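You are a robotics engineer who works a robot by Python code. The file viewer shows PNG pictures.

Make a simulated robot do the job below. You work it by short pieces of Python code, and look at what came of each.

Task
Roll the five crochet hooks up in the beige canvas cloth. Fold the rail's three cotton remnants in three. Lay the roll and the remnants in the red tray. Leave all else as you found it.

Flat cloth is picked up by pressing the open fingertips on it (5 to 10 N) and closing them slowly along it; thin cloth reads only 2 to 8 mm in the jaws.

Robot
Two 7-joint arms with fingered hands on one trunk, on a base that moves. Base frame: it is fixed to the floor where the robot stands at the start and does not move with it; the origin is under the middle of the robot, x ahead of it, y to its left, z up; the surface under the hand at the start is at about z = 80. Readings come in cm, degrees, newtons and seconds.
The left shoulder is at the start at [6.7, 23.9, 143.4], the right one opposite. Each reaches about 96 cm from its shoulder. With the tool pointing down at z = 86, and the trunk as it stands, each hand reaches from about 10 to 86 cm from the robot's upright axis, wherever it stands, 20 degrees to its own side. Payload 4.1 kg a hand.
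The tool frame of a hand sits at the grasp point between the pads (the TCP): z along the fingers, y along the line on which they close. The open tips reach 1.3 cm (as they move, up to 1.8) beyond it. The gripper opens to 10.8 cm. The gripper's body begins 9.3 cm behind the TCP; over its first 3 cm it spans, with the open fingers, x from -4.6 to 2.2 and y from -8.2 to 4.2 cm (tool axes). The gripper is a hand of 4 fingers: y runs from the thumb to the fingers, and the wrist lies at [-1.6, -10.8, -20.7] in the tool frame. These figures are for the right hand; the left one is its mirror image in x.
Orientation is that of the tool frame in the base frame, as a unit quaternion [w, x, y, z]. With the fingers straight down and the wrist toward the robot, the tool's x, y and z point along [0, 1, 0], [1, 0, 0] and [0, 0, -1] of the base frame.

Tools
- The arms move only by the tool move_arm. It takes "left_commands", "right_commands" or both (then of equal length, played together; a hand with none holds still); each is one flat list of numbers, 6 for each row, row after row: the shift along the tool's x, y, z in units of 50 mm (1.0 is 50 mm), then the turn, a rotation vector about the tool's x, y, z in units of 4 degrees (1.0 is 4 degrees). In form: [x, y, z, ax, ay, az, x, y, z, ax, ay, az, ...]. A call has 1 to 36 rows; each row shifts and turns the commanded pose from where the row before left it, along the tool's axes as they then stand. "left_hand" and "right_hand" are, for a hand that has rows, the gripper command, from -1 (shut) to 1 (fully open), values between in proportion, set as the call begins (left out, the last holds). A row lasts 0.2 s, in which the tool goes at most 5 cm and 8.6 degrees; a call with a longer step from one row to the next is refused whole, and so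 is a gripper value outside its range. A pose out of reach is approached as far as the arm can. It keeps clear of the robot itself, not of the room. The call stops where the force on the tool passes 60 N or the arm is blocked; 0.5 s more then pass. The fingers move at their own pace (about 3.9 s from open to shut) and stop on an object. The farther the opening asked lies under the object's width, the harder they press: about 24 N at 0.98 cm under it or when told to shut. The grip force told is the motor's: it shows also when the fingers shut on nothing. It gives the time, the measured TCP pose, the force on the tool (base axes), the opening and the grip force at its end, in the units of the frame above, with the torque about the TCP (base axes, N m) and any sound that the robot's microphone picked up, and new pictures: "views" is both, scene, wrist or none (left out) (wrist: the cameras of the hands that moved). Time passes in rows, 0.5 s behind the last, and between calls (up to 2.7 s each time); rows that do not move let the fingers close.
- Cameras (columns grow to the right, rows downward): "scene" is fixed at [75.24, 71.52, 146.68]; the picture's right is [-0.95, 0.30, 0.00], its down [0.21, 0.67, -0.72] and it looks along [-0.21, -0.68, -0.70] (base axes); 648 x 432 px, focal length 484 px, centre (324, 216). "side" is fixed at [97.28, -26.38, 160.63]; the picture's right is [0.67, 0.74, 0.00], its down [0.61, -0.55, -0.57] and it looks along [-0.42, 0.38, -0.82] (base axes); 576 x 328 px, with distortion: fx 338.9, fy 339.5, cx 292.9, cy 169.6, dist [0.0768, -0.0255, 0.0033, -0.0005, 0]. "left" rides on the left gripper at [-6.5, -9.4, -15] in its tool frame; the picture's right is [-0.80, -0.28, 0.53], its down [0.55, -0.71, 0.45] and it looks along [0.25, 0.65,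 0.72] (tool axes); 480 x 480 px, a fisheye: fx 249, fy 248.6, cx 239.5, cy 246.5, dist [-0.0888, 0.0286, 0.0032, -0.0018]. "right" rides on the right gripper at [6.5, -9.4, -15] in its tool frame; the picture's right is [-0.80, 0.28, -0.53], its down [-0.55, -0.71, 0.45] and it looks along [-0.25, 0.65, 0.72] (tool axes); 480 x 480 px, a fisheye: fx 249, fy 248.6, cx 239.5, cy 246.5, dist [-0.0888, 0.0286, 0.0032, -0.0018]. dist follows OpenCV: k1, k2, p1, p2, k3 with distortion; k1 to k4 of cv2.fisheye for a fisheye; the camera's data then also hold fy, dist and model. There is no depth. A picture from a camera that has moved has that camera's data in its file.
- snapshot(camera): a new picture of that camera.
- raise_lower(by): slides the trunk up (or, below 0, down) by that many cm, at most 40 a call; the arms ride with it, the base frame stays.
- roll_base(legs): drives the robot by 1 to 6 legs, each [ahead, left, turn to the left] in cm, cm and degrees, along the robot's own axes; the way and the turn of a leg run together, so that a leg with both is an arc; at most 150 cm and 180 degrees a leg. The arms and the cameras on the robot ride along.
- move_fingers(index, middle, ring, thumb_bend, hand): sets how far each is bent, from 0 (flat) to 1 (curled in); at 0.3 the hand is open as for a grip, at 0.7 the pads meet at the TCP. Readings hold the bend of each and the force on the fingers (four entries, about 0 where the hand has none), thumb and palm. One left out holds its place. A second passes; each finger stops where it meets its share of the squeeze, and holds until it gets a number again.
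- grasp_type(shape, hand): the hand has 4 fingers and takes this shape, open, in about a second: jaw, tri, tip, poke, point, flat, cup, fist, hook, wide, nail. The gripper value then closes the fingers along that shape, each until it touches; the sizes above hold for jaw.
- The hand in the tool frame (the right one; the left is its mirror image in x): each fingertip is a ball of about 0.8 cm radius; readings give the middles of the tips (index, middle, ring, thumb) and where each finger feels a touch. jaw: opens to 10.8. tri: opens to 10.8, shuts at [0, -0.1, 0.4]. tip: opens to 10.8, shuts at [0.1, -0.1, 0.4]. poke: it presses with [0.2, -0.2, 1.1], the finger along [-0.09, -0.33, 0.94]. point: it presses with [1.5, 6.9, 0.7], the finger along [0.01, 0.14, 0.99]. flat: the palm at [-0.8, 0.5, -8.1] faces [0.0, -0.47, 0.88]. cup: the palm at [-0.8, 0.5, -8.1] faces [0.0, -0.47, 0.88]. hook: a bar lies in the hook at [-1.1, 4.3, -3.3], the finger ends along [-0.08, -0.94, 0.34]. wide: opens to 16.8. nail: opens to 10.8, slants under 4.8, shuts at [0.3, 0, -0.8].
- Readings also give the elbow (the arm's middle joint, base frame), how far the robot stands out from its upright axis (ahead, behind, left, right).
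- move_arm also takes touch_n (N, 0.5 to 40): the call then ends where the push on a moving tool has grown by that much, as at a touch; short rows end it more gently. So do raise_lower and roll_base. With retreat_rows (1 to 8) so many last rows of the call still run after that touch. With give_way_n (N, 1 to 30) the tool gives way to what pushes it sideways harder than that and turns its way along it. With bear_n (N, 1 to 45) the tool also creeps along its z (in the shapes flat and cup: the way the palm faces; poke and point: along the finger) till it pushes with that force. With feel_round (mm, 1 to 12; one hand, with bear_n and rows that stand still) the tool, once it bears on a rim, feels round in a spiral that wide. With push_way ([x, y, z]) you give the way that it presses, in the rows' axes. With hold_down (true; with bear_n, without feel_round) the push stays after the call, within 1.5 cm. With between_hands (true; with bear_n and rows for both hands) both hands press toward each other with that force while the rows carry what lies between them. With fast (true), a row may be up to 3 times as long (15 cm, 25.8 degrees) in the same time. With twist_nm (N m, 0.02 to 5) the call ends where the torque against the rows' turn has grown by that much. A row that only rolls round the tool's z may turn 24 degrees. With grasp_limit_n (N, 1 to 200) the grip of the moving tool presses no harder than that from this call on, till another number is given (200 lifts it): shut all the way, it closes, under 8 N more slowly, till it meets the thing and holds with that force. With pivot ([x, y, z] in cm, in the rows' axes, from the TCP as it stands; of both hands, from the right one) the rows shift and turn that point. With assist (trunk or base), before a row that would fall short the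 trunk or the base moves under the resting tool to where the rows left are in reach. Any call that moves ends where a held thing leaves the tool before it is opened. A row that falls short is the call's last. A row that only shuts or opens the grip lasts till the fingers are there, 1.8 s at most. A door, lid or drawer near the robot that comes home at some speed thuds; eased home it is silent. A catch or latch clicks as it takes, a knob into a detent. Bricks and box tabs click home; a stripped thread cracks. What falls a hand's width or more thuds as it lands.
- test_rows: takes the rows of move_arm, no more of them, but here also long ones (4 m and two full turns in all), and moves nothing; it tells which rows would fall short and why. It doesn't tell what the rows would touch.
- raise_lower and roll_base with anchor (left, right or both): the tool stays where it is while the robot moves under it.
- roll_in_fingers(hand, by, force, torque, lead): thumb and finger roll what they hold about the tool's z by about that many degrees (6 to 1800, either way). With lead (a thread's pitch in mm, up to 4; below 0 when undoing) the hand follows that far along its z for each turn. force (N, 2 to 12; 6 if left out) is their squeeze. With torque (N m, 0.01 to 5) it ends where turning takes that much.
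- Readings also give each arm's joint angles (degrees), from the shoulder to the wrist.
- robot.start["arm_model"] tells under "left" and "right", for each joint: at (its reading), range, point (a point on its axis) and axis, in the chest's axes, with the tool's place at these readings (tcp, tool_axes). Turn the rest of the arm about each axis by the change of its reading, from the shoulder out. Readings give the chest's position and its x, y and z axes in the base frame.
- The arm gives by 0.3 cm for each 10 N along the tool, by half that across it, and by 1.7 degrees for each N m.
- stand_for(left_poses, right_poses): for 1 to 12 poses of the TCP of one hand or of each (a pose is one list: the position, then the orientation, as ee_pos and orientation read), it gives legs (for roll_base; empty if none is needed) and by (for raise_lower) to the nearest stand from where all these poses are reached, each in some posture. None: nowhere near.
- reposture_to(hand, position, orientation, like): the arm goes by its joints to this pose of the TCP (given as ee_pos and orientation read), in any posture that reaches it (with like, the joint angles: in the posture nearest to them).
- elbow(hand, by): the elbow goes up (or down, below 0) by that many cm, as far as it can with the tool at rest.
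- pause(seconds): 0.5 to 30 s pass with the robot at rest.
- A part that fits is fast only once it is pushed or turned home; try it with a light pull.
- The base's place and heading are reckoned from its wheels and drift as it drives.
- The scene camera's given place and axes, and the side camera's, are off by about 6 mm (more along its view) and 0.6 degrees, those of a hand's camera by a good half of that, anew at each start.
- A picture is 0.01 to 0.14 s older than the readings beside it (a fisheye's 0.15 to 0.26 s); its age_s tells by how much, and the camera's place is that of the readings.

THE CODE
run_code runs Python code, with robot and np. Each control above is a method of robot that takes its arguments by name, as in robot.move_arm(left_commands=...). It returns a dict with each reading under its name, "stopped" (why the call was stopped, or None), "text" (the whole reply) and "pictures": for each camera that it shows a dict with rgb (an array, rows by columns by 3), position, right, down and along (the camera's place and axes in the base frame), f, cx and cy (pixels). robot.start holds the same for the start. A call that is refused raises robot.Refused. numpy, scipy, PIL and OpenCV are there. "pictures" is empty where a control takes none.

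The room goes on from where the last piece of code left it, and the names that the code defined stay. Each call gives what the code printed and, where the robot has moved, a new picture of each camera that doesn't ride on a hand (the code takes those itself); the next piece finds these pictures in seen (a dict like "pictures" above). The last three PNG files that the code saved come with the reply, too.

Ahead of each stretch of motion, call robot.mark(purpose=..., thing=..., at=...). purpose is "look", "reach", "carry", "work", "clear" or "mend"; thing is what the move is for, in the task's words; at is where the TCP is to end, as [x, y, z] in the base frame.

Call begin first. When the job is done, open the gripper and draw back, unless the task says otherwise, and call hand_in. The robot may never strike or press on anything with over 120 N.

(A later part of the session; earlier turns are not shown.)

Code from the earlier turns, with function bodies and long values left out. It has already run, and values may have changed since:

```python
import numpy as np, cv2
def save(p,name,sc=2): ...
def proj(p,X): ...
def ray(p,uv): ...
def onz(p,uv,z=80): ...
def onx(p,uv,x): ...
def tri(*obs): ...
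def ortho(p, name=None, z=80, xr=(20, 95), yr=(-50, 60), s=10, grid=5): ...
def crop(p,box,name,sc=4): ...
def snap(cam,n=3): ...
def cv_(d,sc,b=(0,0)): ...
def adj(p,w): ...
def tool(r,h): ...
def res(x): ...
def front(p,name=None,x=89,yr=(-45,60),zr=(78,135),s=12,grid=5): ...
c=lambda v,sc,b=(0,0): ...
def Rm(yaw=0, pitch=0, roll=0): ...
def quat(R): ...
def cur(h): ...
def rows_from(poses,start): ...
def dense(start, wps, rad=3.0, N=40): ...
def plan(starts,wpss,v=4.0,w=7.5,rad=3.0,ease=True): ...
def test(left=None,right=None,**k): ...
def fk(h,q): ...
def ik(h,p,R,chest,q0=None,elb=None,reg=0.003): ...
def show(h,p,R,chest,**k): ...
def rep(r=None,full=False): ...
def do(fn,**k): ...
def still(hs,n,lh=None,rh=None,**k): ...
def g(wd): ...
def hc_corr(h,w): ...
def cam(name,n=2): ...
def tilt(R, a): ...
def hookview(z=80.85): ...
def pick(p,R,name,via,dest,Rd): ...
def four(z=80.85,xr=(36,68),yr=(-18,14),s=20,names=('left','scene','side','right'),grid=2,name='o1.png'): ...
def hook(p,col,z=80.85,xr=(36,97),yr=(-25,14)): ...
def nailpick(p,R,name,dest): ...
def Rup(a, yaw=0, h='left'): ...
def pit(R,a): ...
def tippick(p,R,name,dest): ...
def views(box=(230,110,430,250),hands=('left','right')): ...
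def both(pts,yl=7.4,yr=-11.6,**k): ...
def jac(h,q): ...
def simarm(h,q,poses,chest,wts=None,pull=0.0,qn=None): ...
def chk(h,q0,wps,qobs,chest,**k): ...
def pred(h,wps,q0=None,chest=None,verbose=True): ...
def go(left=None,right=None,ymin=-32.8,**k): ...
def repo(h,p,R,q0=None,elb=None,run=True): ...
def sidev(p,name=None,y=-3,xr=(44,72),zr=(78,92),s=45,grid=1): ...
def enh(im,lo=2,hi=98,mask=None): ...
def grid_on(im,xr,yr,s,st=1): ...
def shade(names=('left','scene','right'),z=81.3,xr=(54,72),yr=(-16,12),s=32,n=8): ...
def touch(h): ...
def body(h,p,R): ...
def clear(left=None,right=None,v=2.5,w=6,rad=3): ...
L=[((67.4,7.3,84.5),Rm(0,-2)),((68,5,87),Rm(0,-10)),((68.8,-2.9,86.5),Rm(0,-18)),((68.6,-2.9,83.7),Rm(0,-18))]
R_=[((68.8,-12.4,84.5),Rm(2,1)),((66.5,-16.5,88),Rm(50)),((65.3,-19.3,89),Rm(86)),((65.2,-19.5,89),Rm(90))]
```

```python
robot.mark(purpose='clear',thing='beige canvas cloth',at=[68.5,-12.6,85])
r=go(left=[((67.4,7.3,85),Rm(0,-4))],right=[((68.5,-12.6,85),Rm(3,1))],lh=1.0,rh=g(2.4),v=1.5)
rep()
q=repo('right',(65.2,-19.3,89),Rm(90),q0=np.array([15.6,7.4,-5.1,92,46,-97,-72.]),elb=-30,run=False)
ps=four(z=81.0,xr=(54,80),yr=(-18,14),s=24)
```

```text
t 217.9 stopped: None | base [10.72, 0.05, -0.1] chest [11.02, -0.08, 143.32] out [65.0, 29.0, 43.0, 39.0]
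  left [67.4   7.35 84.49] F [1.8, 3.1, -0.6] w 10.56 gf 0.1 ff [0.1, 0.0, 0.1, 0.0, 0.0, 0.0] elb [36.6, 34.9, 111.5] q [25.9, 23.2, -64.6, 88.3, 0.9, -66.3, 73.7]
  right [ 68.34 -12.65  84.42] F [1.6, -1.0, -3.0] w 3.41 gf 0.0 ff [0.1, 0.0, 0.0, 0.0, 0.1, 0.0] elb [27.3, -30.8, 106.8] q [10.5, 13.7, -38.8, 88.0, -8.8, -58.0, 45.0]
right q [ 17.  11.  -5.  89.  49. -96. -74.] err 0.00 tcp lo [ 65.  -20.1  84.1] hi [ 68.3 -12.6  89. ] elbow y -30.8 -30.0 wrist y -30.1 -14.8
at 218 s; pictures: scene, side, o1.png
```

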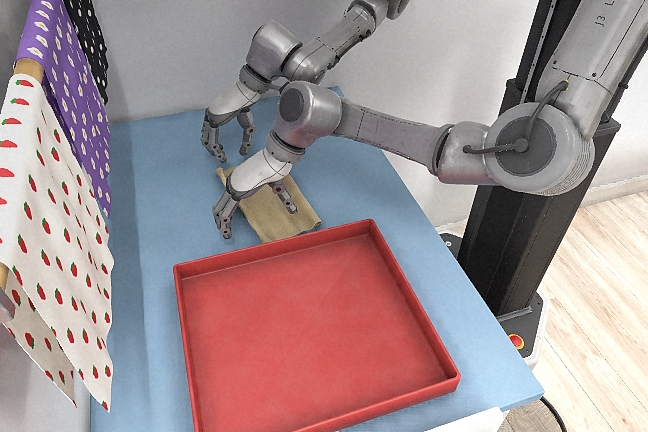

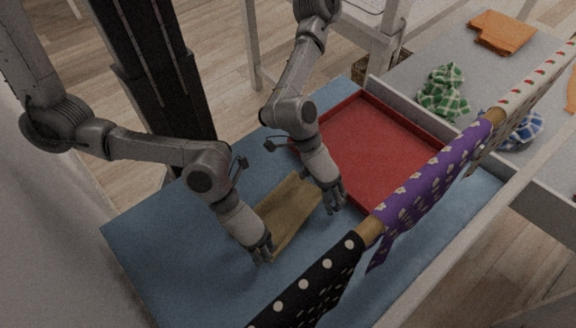

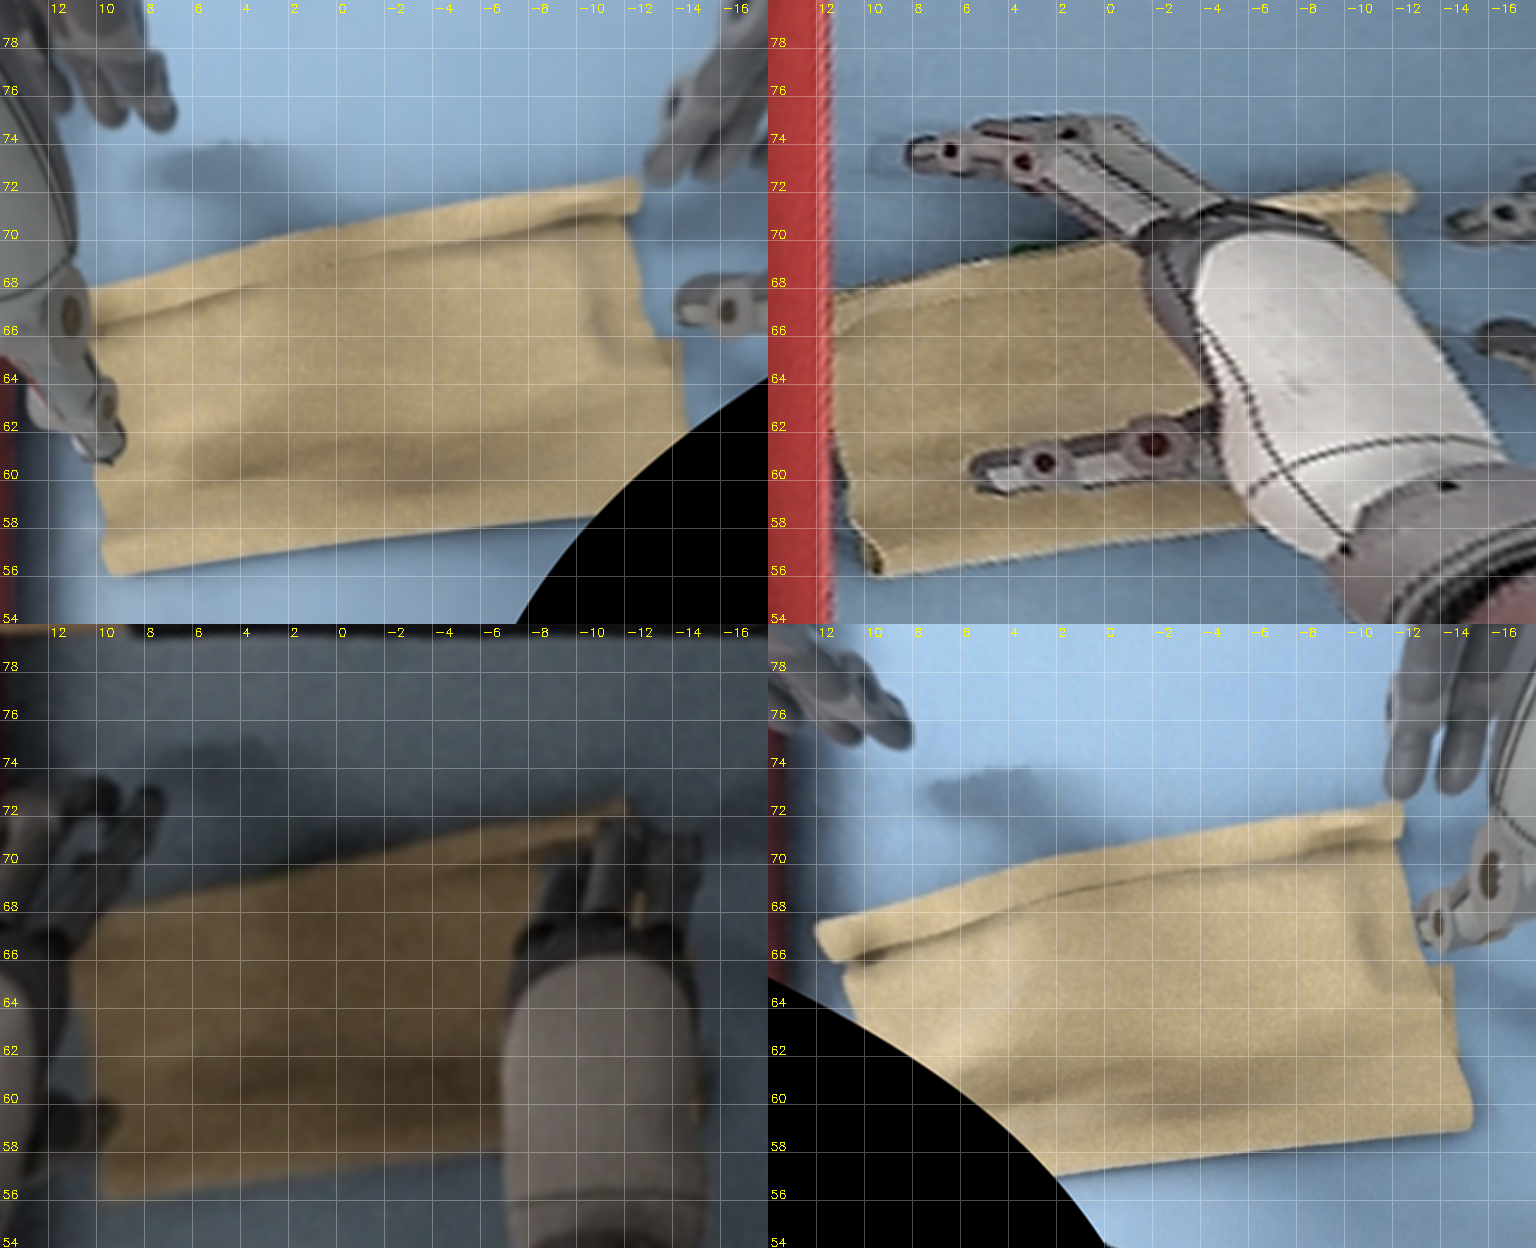

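```python
robot.mark(purpose='reach',thing='far corner of the beige canvas cloth',at=[65.2,-19.3,89])
r=repo('right',(65.2,-19.3,89),Rm(90),q0=np.array([15.6,7.4,-5.1,92,46,-97,-72.]),elb=-30)
rep()
RS=Rm(7,-18)
def tcp_for(tip,R,tool): return np.array(tip,float)-R.apply(np.array(tool,float))
p0=tcp_for((72.7,-1.9,81.4),RS,(1.0,6.2,0.4));print(p0)
L=[((67.6,4,86.5),Rm(3,-11)),(p0+(0.3,0,2.5),RS),(p0,RS)]
clear(L,None)
robot.mark(purpose='reach',thing='five crochet hooks under the canvas flap',at=[float(v) for v in p0])
r=go(left=L,v=2.5,rad=2)
rep(full=True)
ps=four(z=81.0,xr=(52,78),yr=(-18,14),s=24)
```

```text
right q [ 17.  11.  -5.  89.  49. -96. -74.] err 0.00 tcp lo [ 65.  -20.1  84.1] hi [ 68.3 -12.6  89. ] elbow y -30.8 -30.0 wrist y -30.1 -14.8
t 220.9 stopped: None | base [10.72, 0.05, -0.1] chest [11.04, -0.1, 143.32] out [65.0, 29.0, 43.0, 37.0]
  left [67.38  7.31 84.46] F [1.2, 3.2, -0.7] w 10.56 gf 0.0 ff [0.0, 0.0, 0.0, 0.1, 0.0, 0.0] elb [36.5, 34.9, 111.5] q [25.9, 23.2, -64.6, 88.3, 0.8, -66.3, 73.7]
  right [ 65.23 -19.36  89.03] F [-0.4, -1.3, -3.0] w 2.31 gf 0.0 ff [0.0, 0.1, 0.0, 0.0, 0.1, 0.0] elb [32.3, -30.9, 108.4] q [17.0, 12.1, -6.6, 89.8, 50.7, -94.7, -72.5]
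[67.09195639 -3.596091   83.69632797]
clear [12.9 11.2  9.3  7.5  5.4  3.6  3.1]
t 223.3 stopped: None | base [10.72, 0.05, -0.1] chest [11.06, -0.19, 143.41] out [65.0, 29.0, 31.0, 37.0]
  left [66.98 -3.49 83.72] F [1.8, 1.1, -1.2] w 10.56 gf 0.0 ff [0.1, 0.0, 0.0, 0.1, 0.0, 0.1] elb [41.0, 23.4, 112.4] q [34.3, 6.9, -63.2, 72.2, 14.8, -75.6, 74.4]
     tips [[72.64, -3.62, 81.46], [72.51, -1.78, 81.46], [72.52, 0.05, 81.8], [61.06, -3.53, 85.45]] tool [[-0.82, 6.02, 0.43], [1.02, 6.12, 0.41], [2.84, 6.23, 0.02], [0.68, -6.13, 0.16]] [0.31, 0.3, 0.3, 0.31]
  right [ 65.23 -19.41  89.02] F [0.6, -1.4, -1.9] w 2.31 gf 0.2 ff [0.0, 0.0, 0.1, 0.0, 0.0, 0.0] elb [32.19, -30.9, 108.5] q [17.0, 12.1, -6.6, 89.7, 50.6, -94.6, -72.5]
     tips [[64.44, -17.43, 88.61], [66.11, -17.4, 88.65], [67.9, -17.42, 89.02], [65.31, -21.42, 88.75]] tool [[0.78, 1.98, 0.41], [-0.89, 2.01, 0.37], [-2.68, 1.98, 0.0], [-0.07, -2.01, 0.27]] [0.61, 0.61, 0.61, 0.61]
at 223 s; pictures: scene, side, o1.png
```

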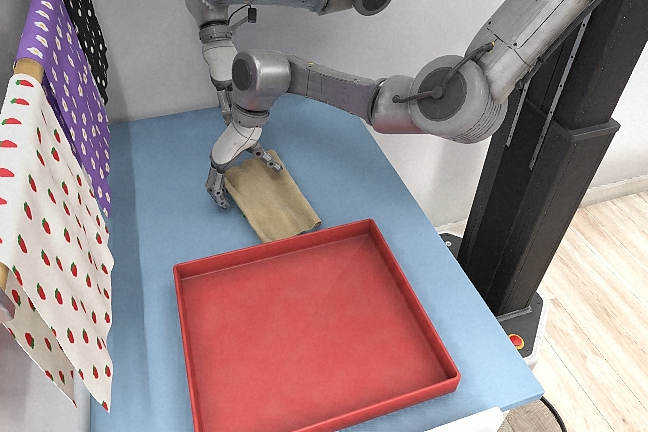

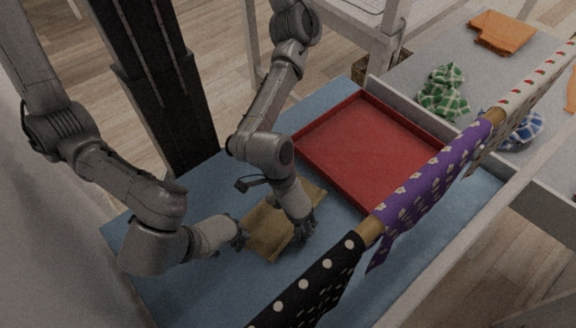

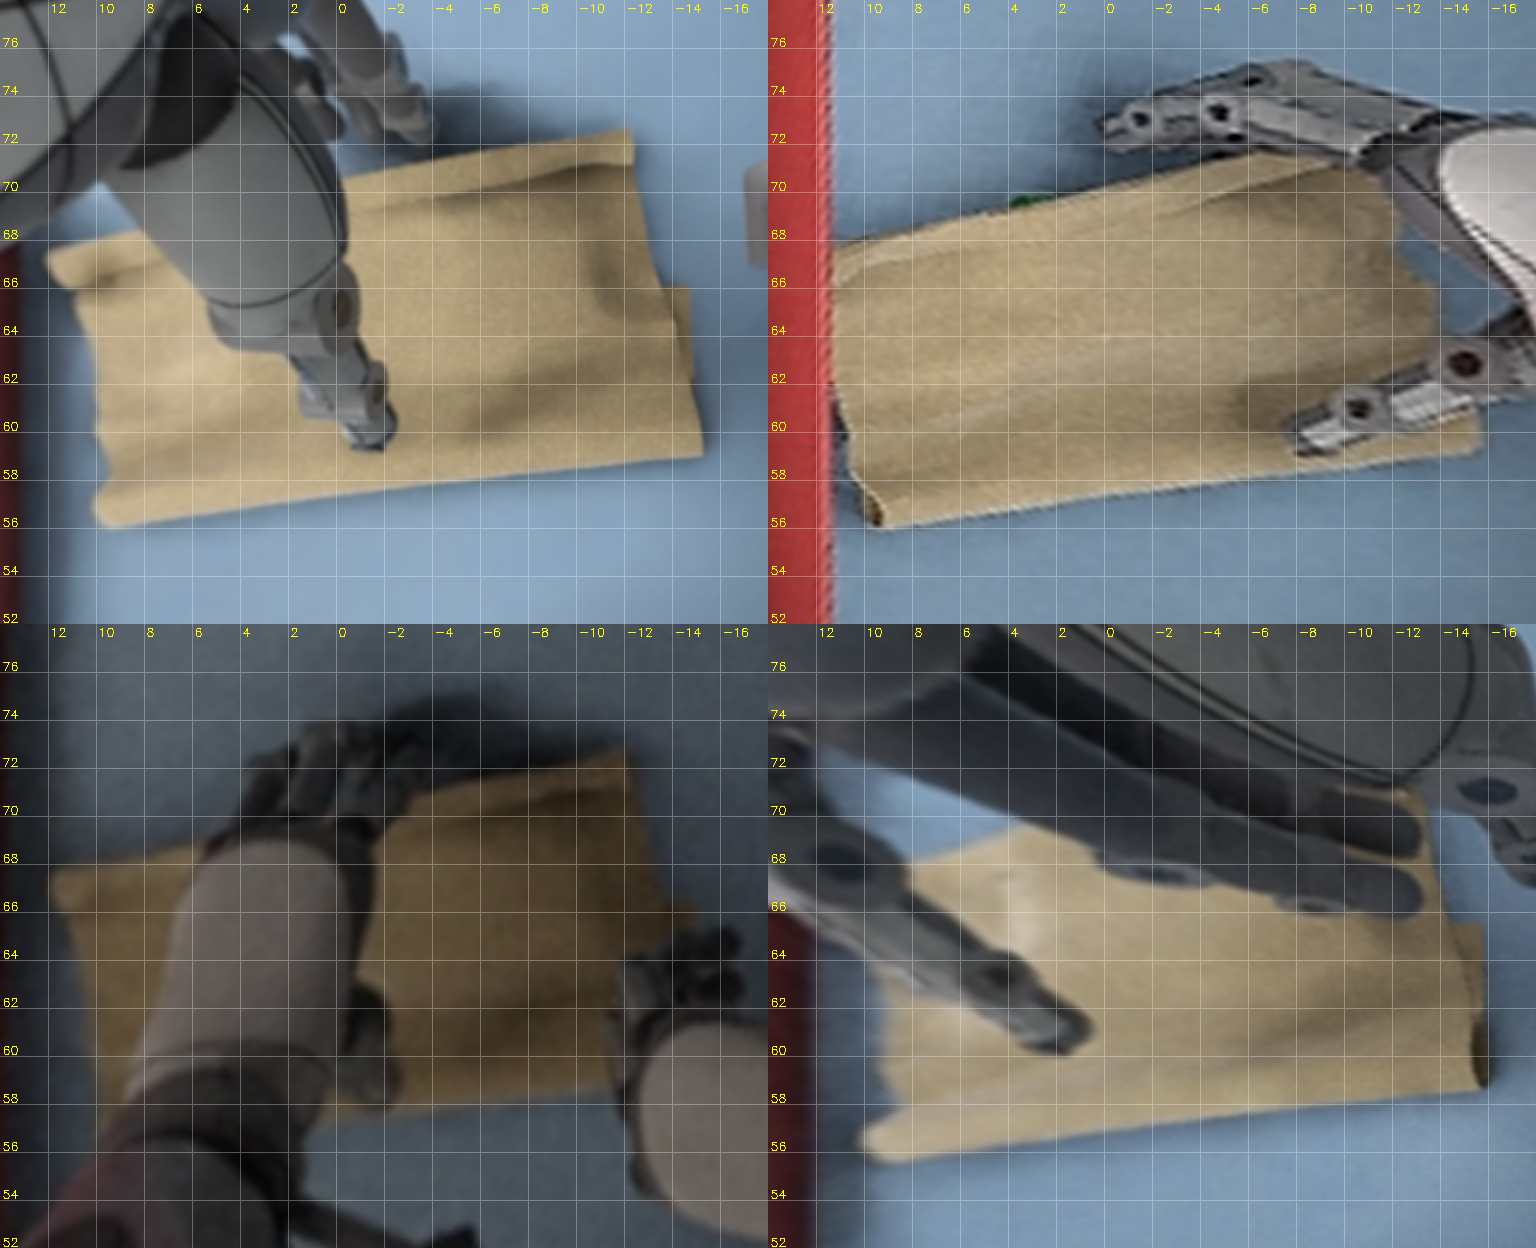

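```python
ax=np.array([np.cos(np.radians(7)),np.sin(np.radians(7)),0])
p1=p0-8*ax+(0,0,-0.05)
clear([(p1,RS)],None)
robot.mark(purpose='work',thing='five crochet hooks under the canvas flap',at=[float(v) for v in p1])
r=go(left=[(p1,RS)],v=0.6)
rep(full=True);touch('left')
ps=four(z=81.0,xr=(48,74),yr=(-18,14),s=24)
sc,hh=views(box=(220,120,360,260))
```

```text
clear [3.5 4.3 5.2 6.4 7.1]
t 226.6 stopped: None | base [10.72, 0.05, -0.1] chest [11.02, -0.18, 143.34] out [61.0, 29.0, 32.0, 37.0]
  left [59.09 -4.58 83.62] F [1.4, 1.5, -1.0] w 10.56 gf 0.0 ff [0.0, 0.0, 0.0, 0.0, 0.0, 0.0] elb [36.5, 25.1, 109.7] q [26.8, 8.4, -66.7, 84.4, 8.3, -82.4, 79.5]
     tips [[64.75, -4.71, 81.37], [64.74, -2.91, 81.32], [64.63, -1.04, 81.71], [53.16, -4.62, 85.34]] tool [[-0.82, 6.02, 0.43], [0.97, 6.24, 0.42], [2.84, 6.23, 0.02], [0.68, -6.13, 0.16]] [0.31, 0.3, 0.3, 0.31]
  right [ 65.22 -19.41  89.02] F [0.4, -1.8, -1.8] w 2.31 gf 0.0 ff [0.1, 0.0, 0.0, 0.0, 0.0, 0.0] elb [32.3, -30.9, 108.4] q [17.0, 12.1, -6.6, 89.7, 50.7, -94.7, -72.4]
     tips [[64.43, -17.43, 88.61], [66.1, -17.4, 88.65], [67.89, -17.42, 89.02], [65.3, -21.42, 88.75]] tool [[0.78, 1.98, 0.41], [-0.89, 2.01, 0.37], [-2.68, 1.98, 0.0], [-0.07, -2.01, 0.27]] [0.61, 0.61, 0.61, 0.61]
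left touch [] [0.0, 0.0, 0.0, 0.0, 0.0, 0.0]
at 227 s; pictures: scene, side, o1.png, c1.png, l.png
```

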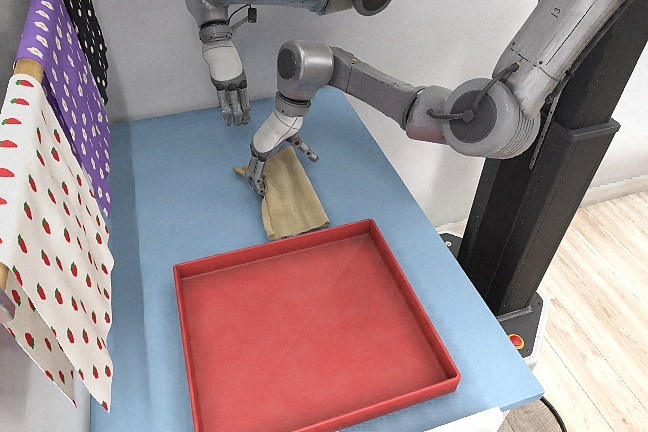

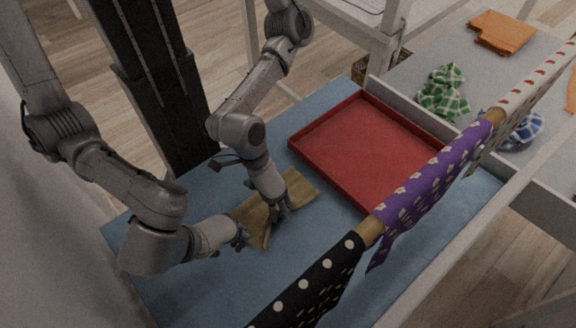

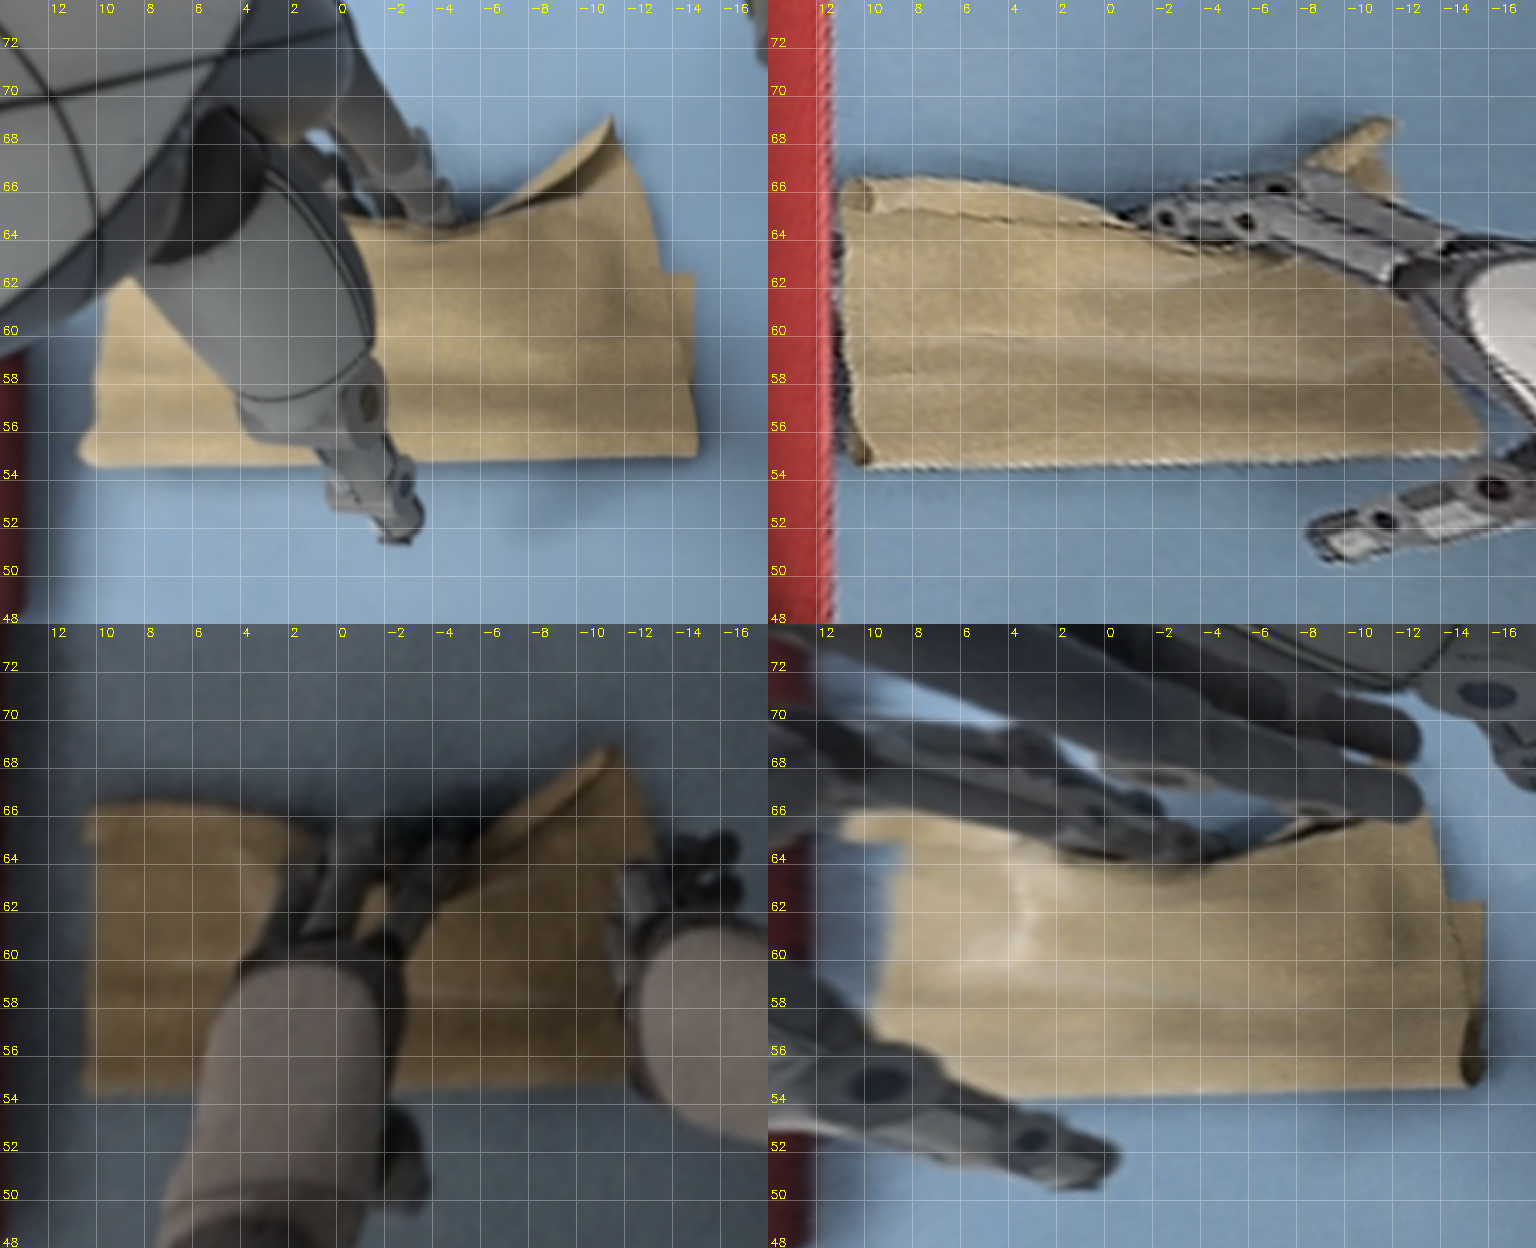

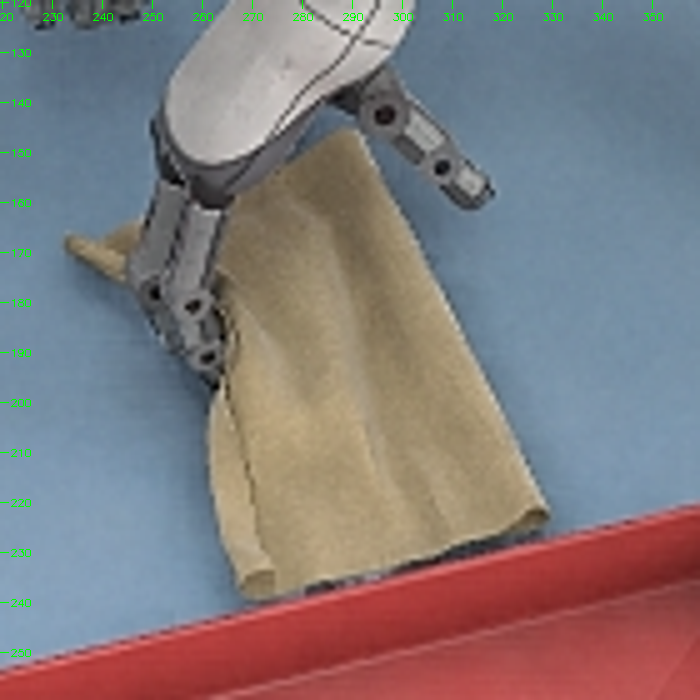

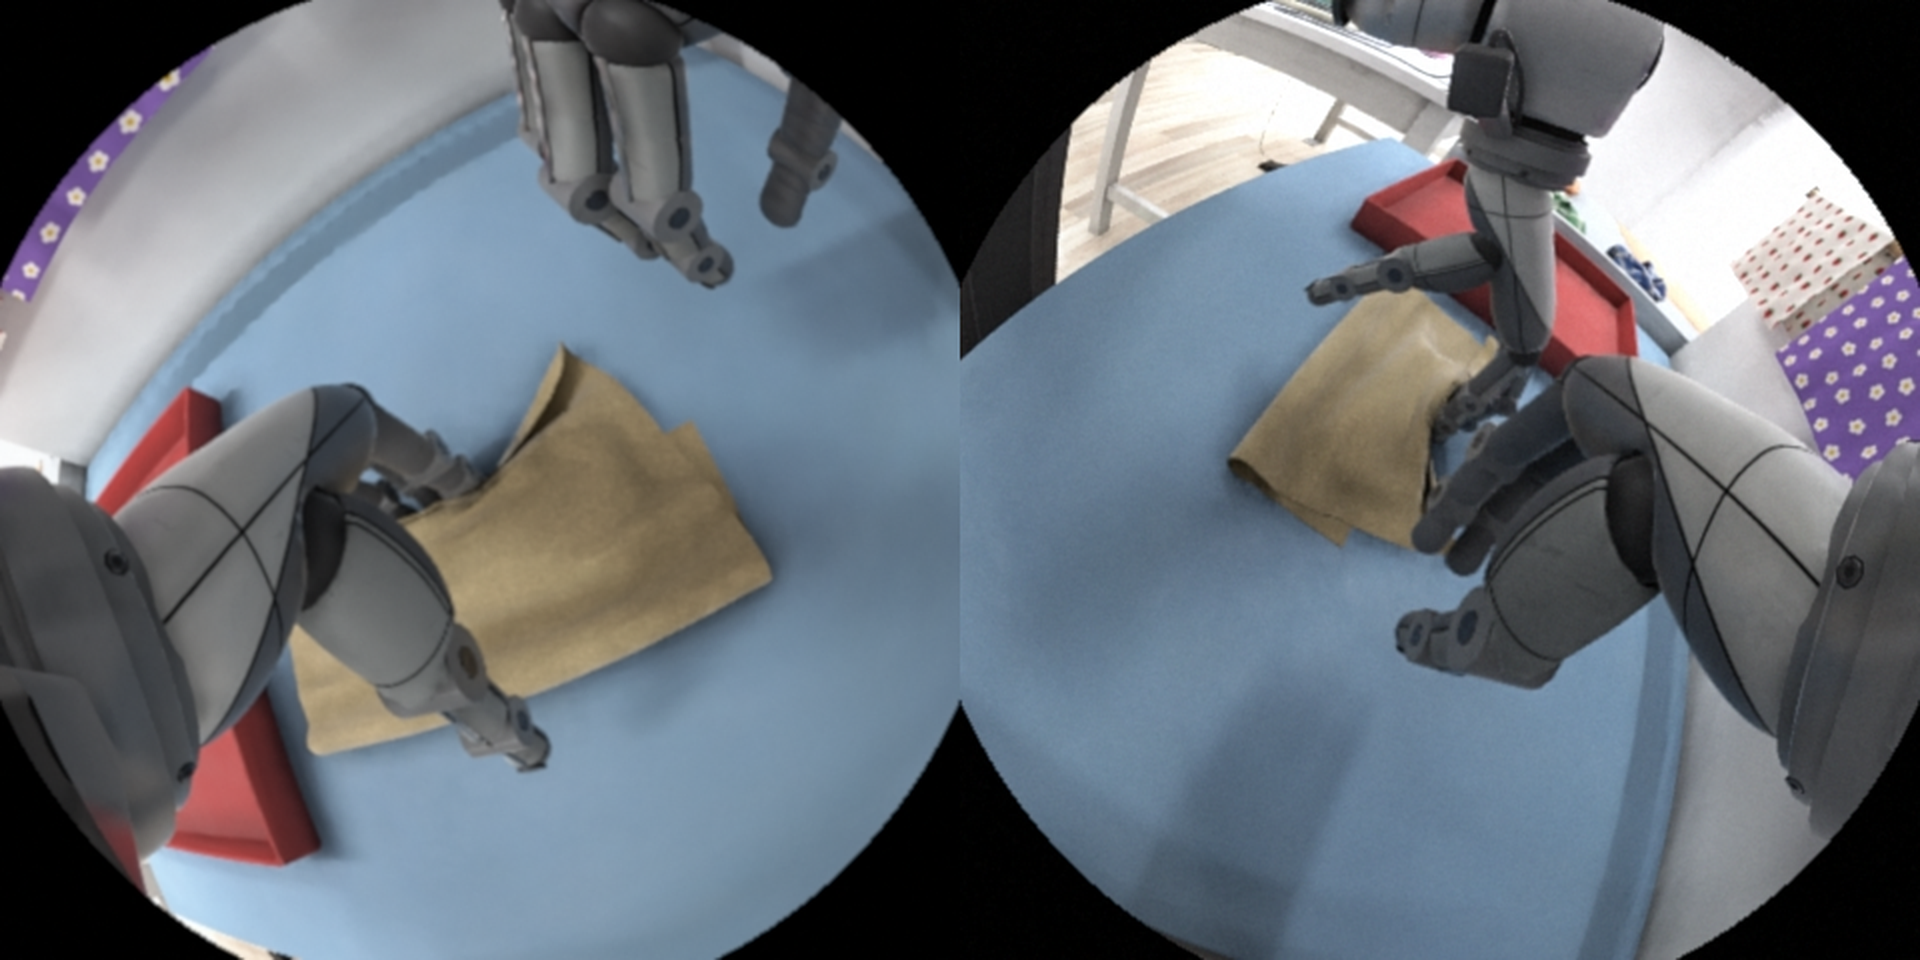

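```python
Rp=Rm(90,-3)
pt=tcp_for((61.7,-14.55,80.95),Rp,(0.8,1.98,0.41));print(pt, Rp.apply([0,1,0]))
R_=[(pt+(0,-0.3,3),Rp),(pt+(0,0,0.35),Rp)]
clear(None,R_);pred('right',R_)
robot.mark(purpose='reach',thing='far right corner of the beige canvas cloth',at=[float(v) for v in pt])
r=go(right=R_,v=2,rad=1.5)
rep(full=True)
ps=four(z=80.2,xr=(52,72),yr=(-20,-4),s=40,grid=1)
```

```text
[ 62.5        -16.50582874  81.4630633 ] [ 1.10802619e-16  9.98629535e-01 -5.23359562e-02]
clear [6.7 5.4 4.3 4.  4.3]
right q [ 14.   9. -12.  83.  44. -85. -76.] elbow [ 30.2 -28.7 107.3] elbow y range -30.6 -28.7 zmin 107.3 wrist y -29.4 -26.2 zmin 103.1
t 228.4 stopped: None | base [10.72, 0.05, -0.1] chest [11.01, -0.15, 143.37] out [58.0, 29.0, 32.0, 39.0]
  left [59.11 -4.56 83.65] F [1.2, 1.3, -1.6] w 10.56 gf 0.0 ff [0.1, 0.0, 0.0, 0.0, 0.0, 0.1] elb [36.6, 25.1, 109.7] q [26.8, 8.4, -66.7, 84.3, 8.4, -82.4, 79.5]
     tips [[64.77, -4.69, 81.4], [64.76, -2.89, 81.35], [64.65, -1.02, 81.74], [53.18, -4.6, 85.37]] tool [[-0.82, 6.02, 0.43], [0.97, 6.24, 0.42], [2.84, 6.23, 0.02], [0.68, -6.13, 0.16]] [0.31, 0.3, 0.3, 0.31]
  right [ 62.46 -16.42  81.89] F [0.5, -1.3, 0.1] w 2.31 gf 0.1 ff [0.0, 0.0, 0.1, 0.0, 0.1, 0.1] elb [30.2, -31.5, 107.8] q [14.1, 13.5, -17.9, 84.5, 49.3, -81.7, -71.0]
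     tips [[61.69, -14.46, 81.39], [63.36, -14.44, 81.41], [65.15, -14.46, 81.78], [62.52, -18.44, 81.72]] tool [[0.78, 1.98, 0.41], [-0.89, 2.01, 0.37], [-2.68, 1.98, 0.0], [-0.07, -2.01, 0.27]] [0.61, 0.61, 0.61, 0.61]
at 228 s; pictures: scene, side, o1.png
```

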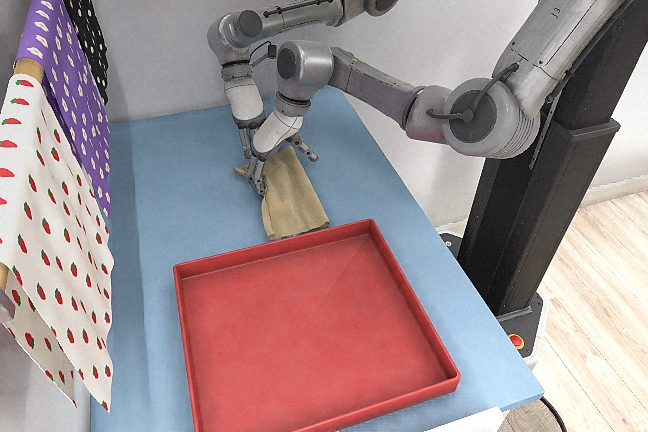

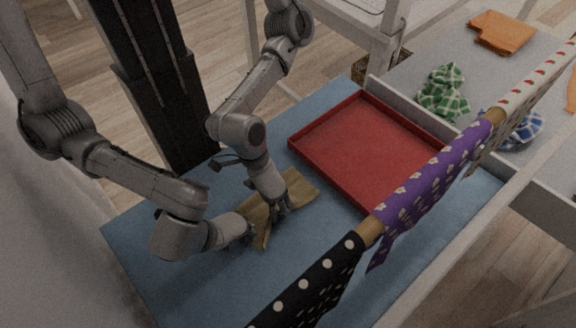

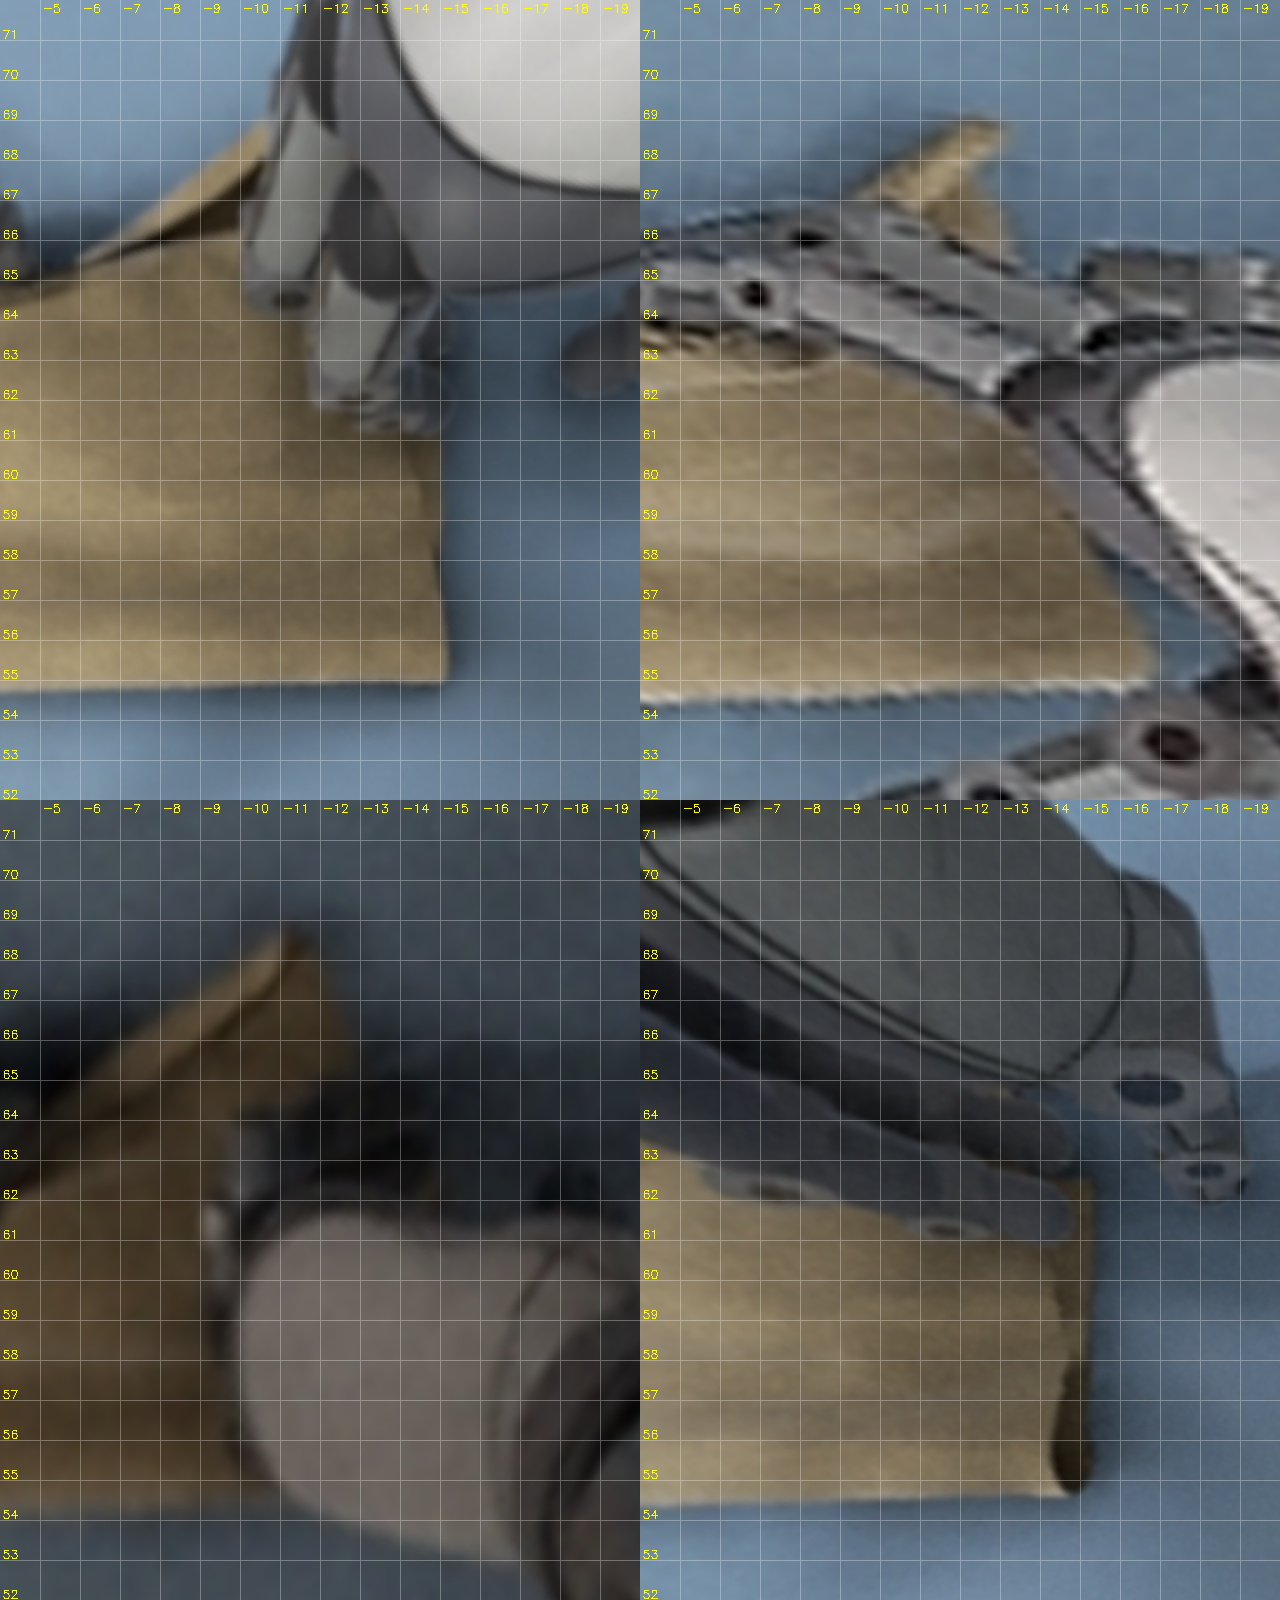

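```python
r=go(right=[((62.55,-16.7,81.55),Rp)],v=0.4)
r=still(['right'],4,bear_n=7)
rep();touch('right')
pl=cur('left')[0]
p2=np.array([57.0,-4.5,83.65])
robot.mark(purpose='work',thing='five crochet hooks under the canvas flap',at=[float(v) for v in p2])
r=go(left=[(p2,RS)],v=0.5)
rep(full=True);touch('left')
ps=four(z=81.0,xr=(48,74),yr=(-18,14),s=24)
sc,hh=views(box=(220,120,360,260))
```

```text
t 231.0 stopped: None | base [10.72, 0.05, -0.1] chest [10.89, -0.14, 143.38] out [58.0, 29.0, 32.0, 39.0]
  left [59.09 -4.56 83.65] F [1.0, 0.6, -1.5] w 10.56 gf 0.1 ff [0.1, 0.0, 0.0, 0.0, 0.0, 0.0] elb [36.6, 25.1, 109.7] q [26.9, 8.3, -66.7, 84.1, 8.4, -82.3, 79.4]
  right [ 62.63 -16.58  81.38] F [-0.6, -1.4, 8.1] w 2.38 gf 0.0 ff [0.0, 0.2, 0.0, 0.0, 0.0, 0.0] elb [30.5, -31.5, 107.9] q [14.5, 13.7, -17.9, 83.0, 49.9, -80.8, -72.6]
right touch [] [0.0, 0.2, 0.0, 0.0, 0.0, 0.0]
t 232.7 stopped: None | base [10.72, 0.05, -0.1] chest [10.88, -0.17, 143.37] out [58.0, 29.0, 33.0, 39.0]
  left [56.93 -4.54 83.66] F [0.0, 3.0, 0.9] w 10.56 gf 0.2 ff [0.0, 0.0, 0.0, 0.1, 0.0, 0.0] elb [35.19, 25.6, 109.1] q [24.7, 8.9, -67.2, 87.2, 7.2, -83.9, 80.0]
     tips [[62.56, -4.69, 81.35], [62.56, -2.88, 81.29], [62.45, -1.01, 81.67], [51.02, -4.57, 85.44]] tool [[-0.82, 6.02, 0.43], [0.97, 6.24, 0.42], [2.84, 6.23, 0.02], [0.68, -6.13, 0.16]] [0.31, 0.3, 0.3, 0.31]
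  right [ 62.66 -16.66  81.4 ] F [-0.2, -2.8, 7.4] w 2.42 gf 0.1 ff [0.0, 0.0, 0.0, 0.0, 0.1, 0.1] elb [30.5, -31.6, 107.9] q [14.6, 13.7, -17.9, 83.0, 50.0, -80.9, -72.6]
     tips [[61.8, -14.73, 81.0], [63.54, -14.67, 80.94], [65.33, -14.67, 81.31], [62.74, -18.68, 81.23]] tool [[0.85, 1.95, 0.31], [-0.89, 2.01, 0.37], [-2.68, 1.98, 0.0], [-0.07, -2.01, 0.27]] [0.62, 0.61, 0.61, 0.61]
left touch [] [0.0, 0.0, 0.0, 0.1, 0.0, 0.0]
at 233 s; pictures: scene, side, o1.png, c1.png, l.png
```

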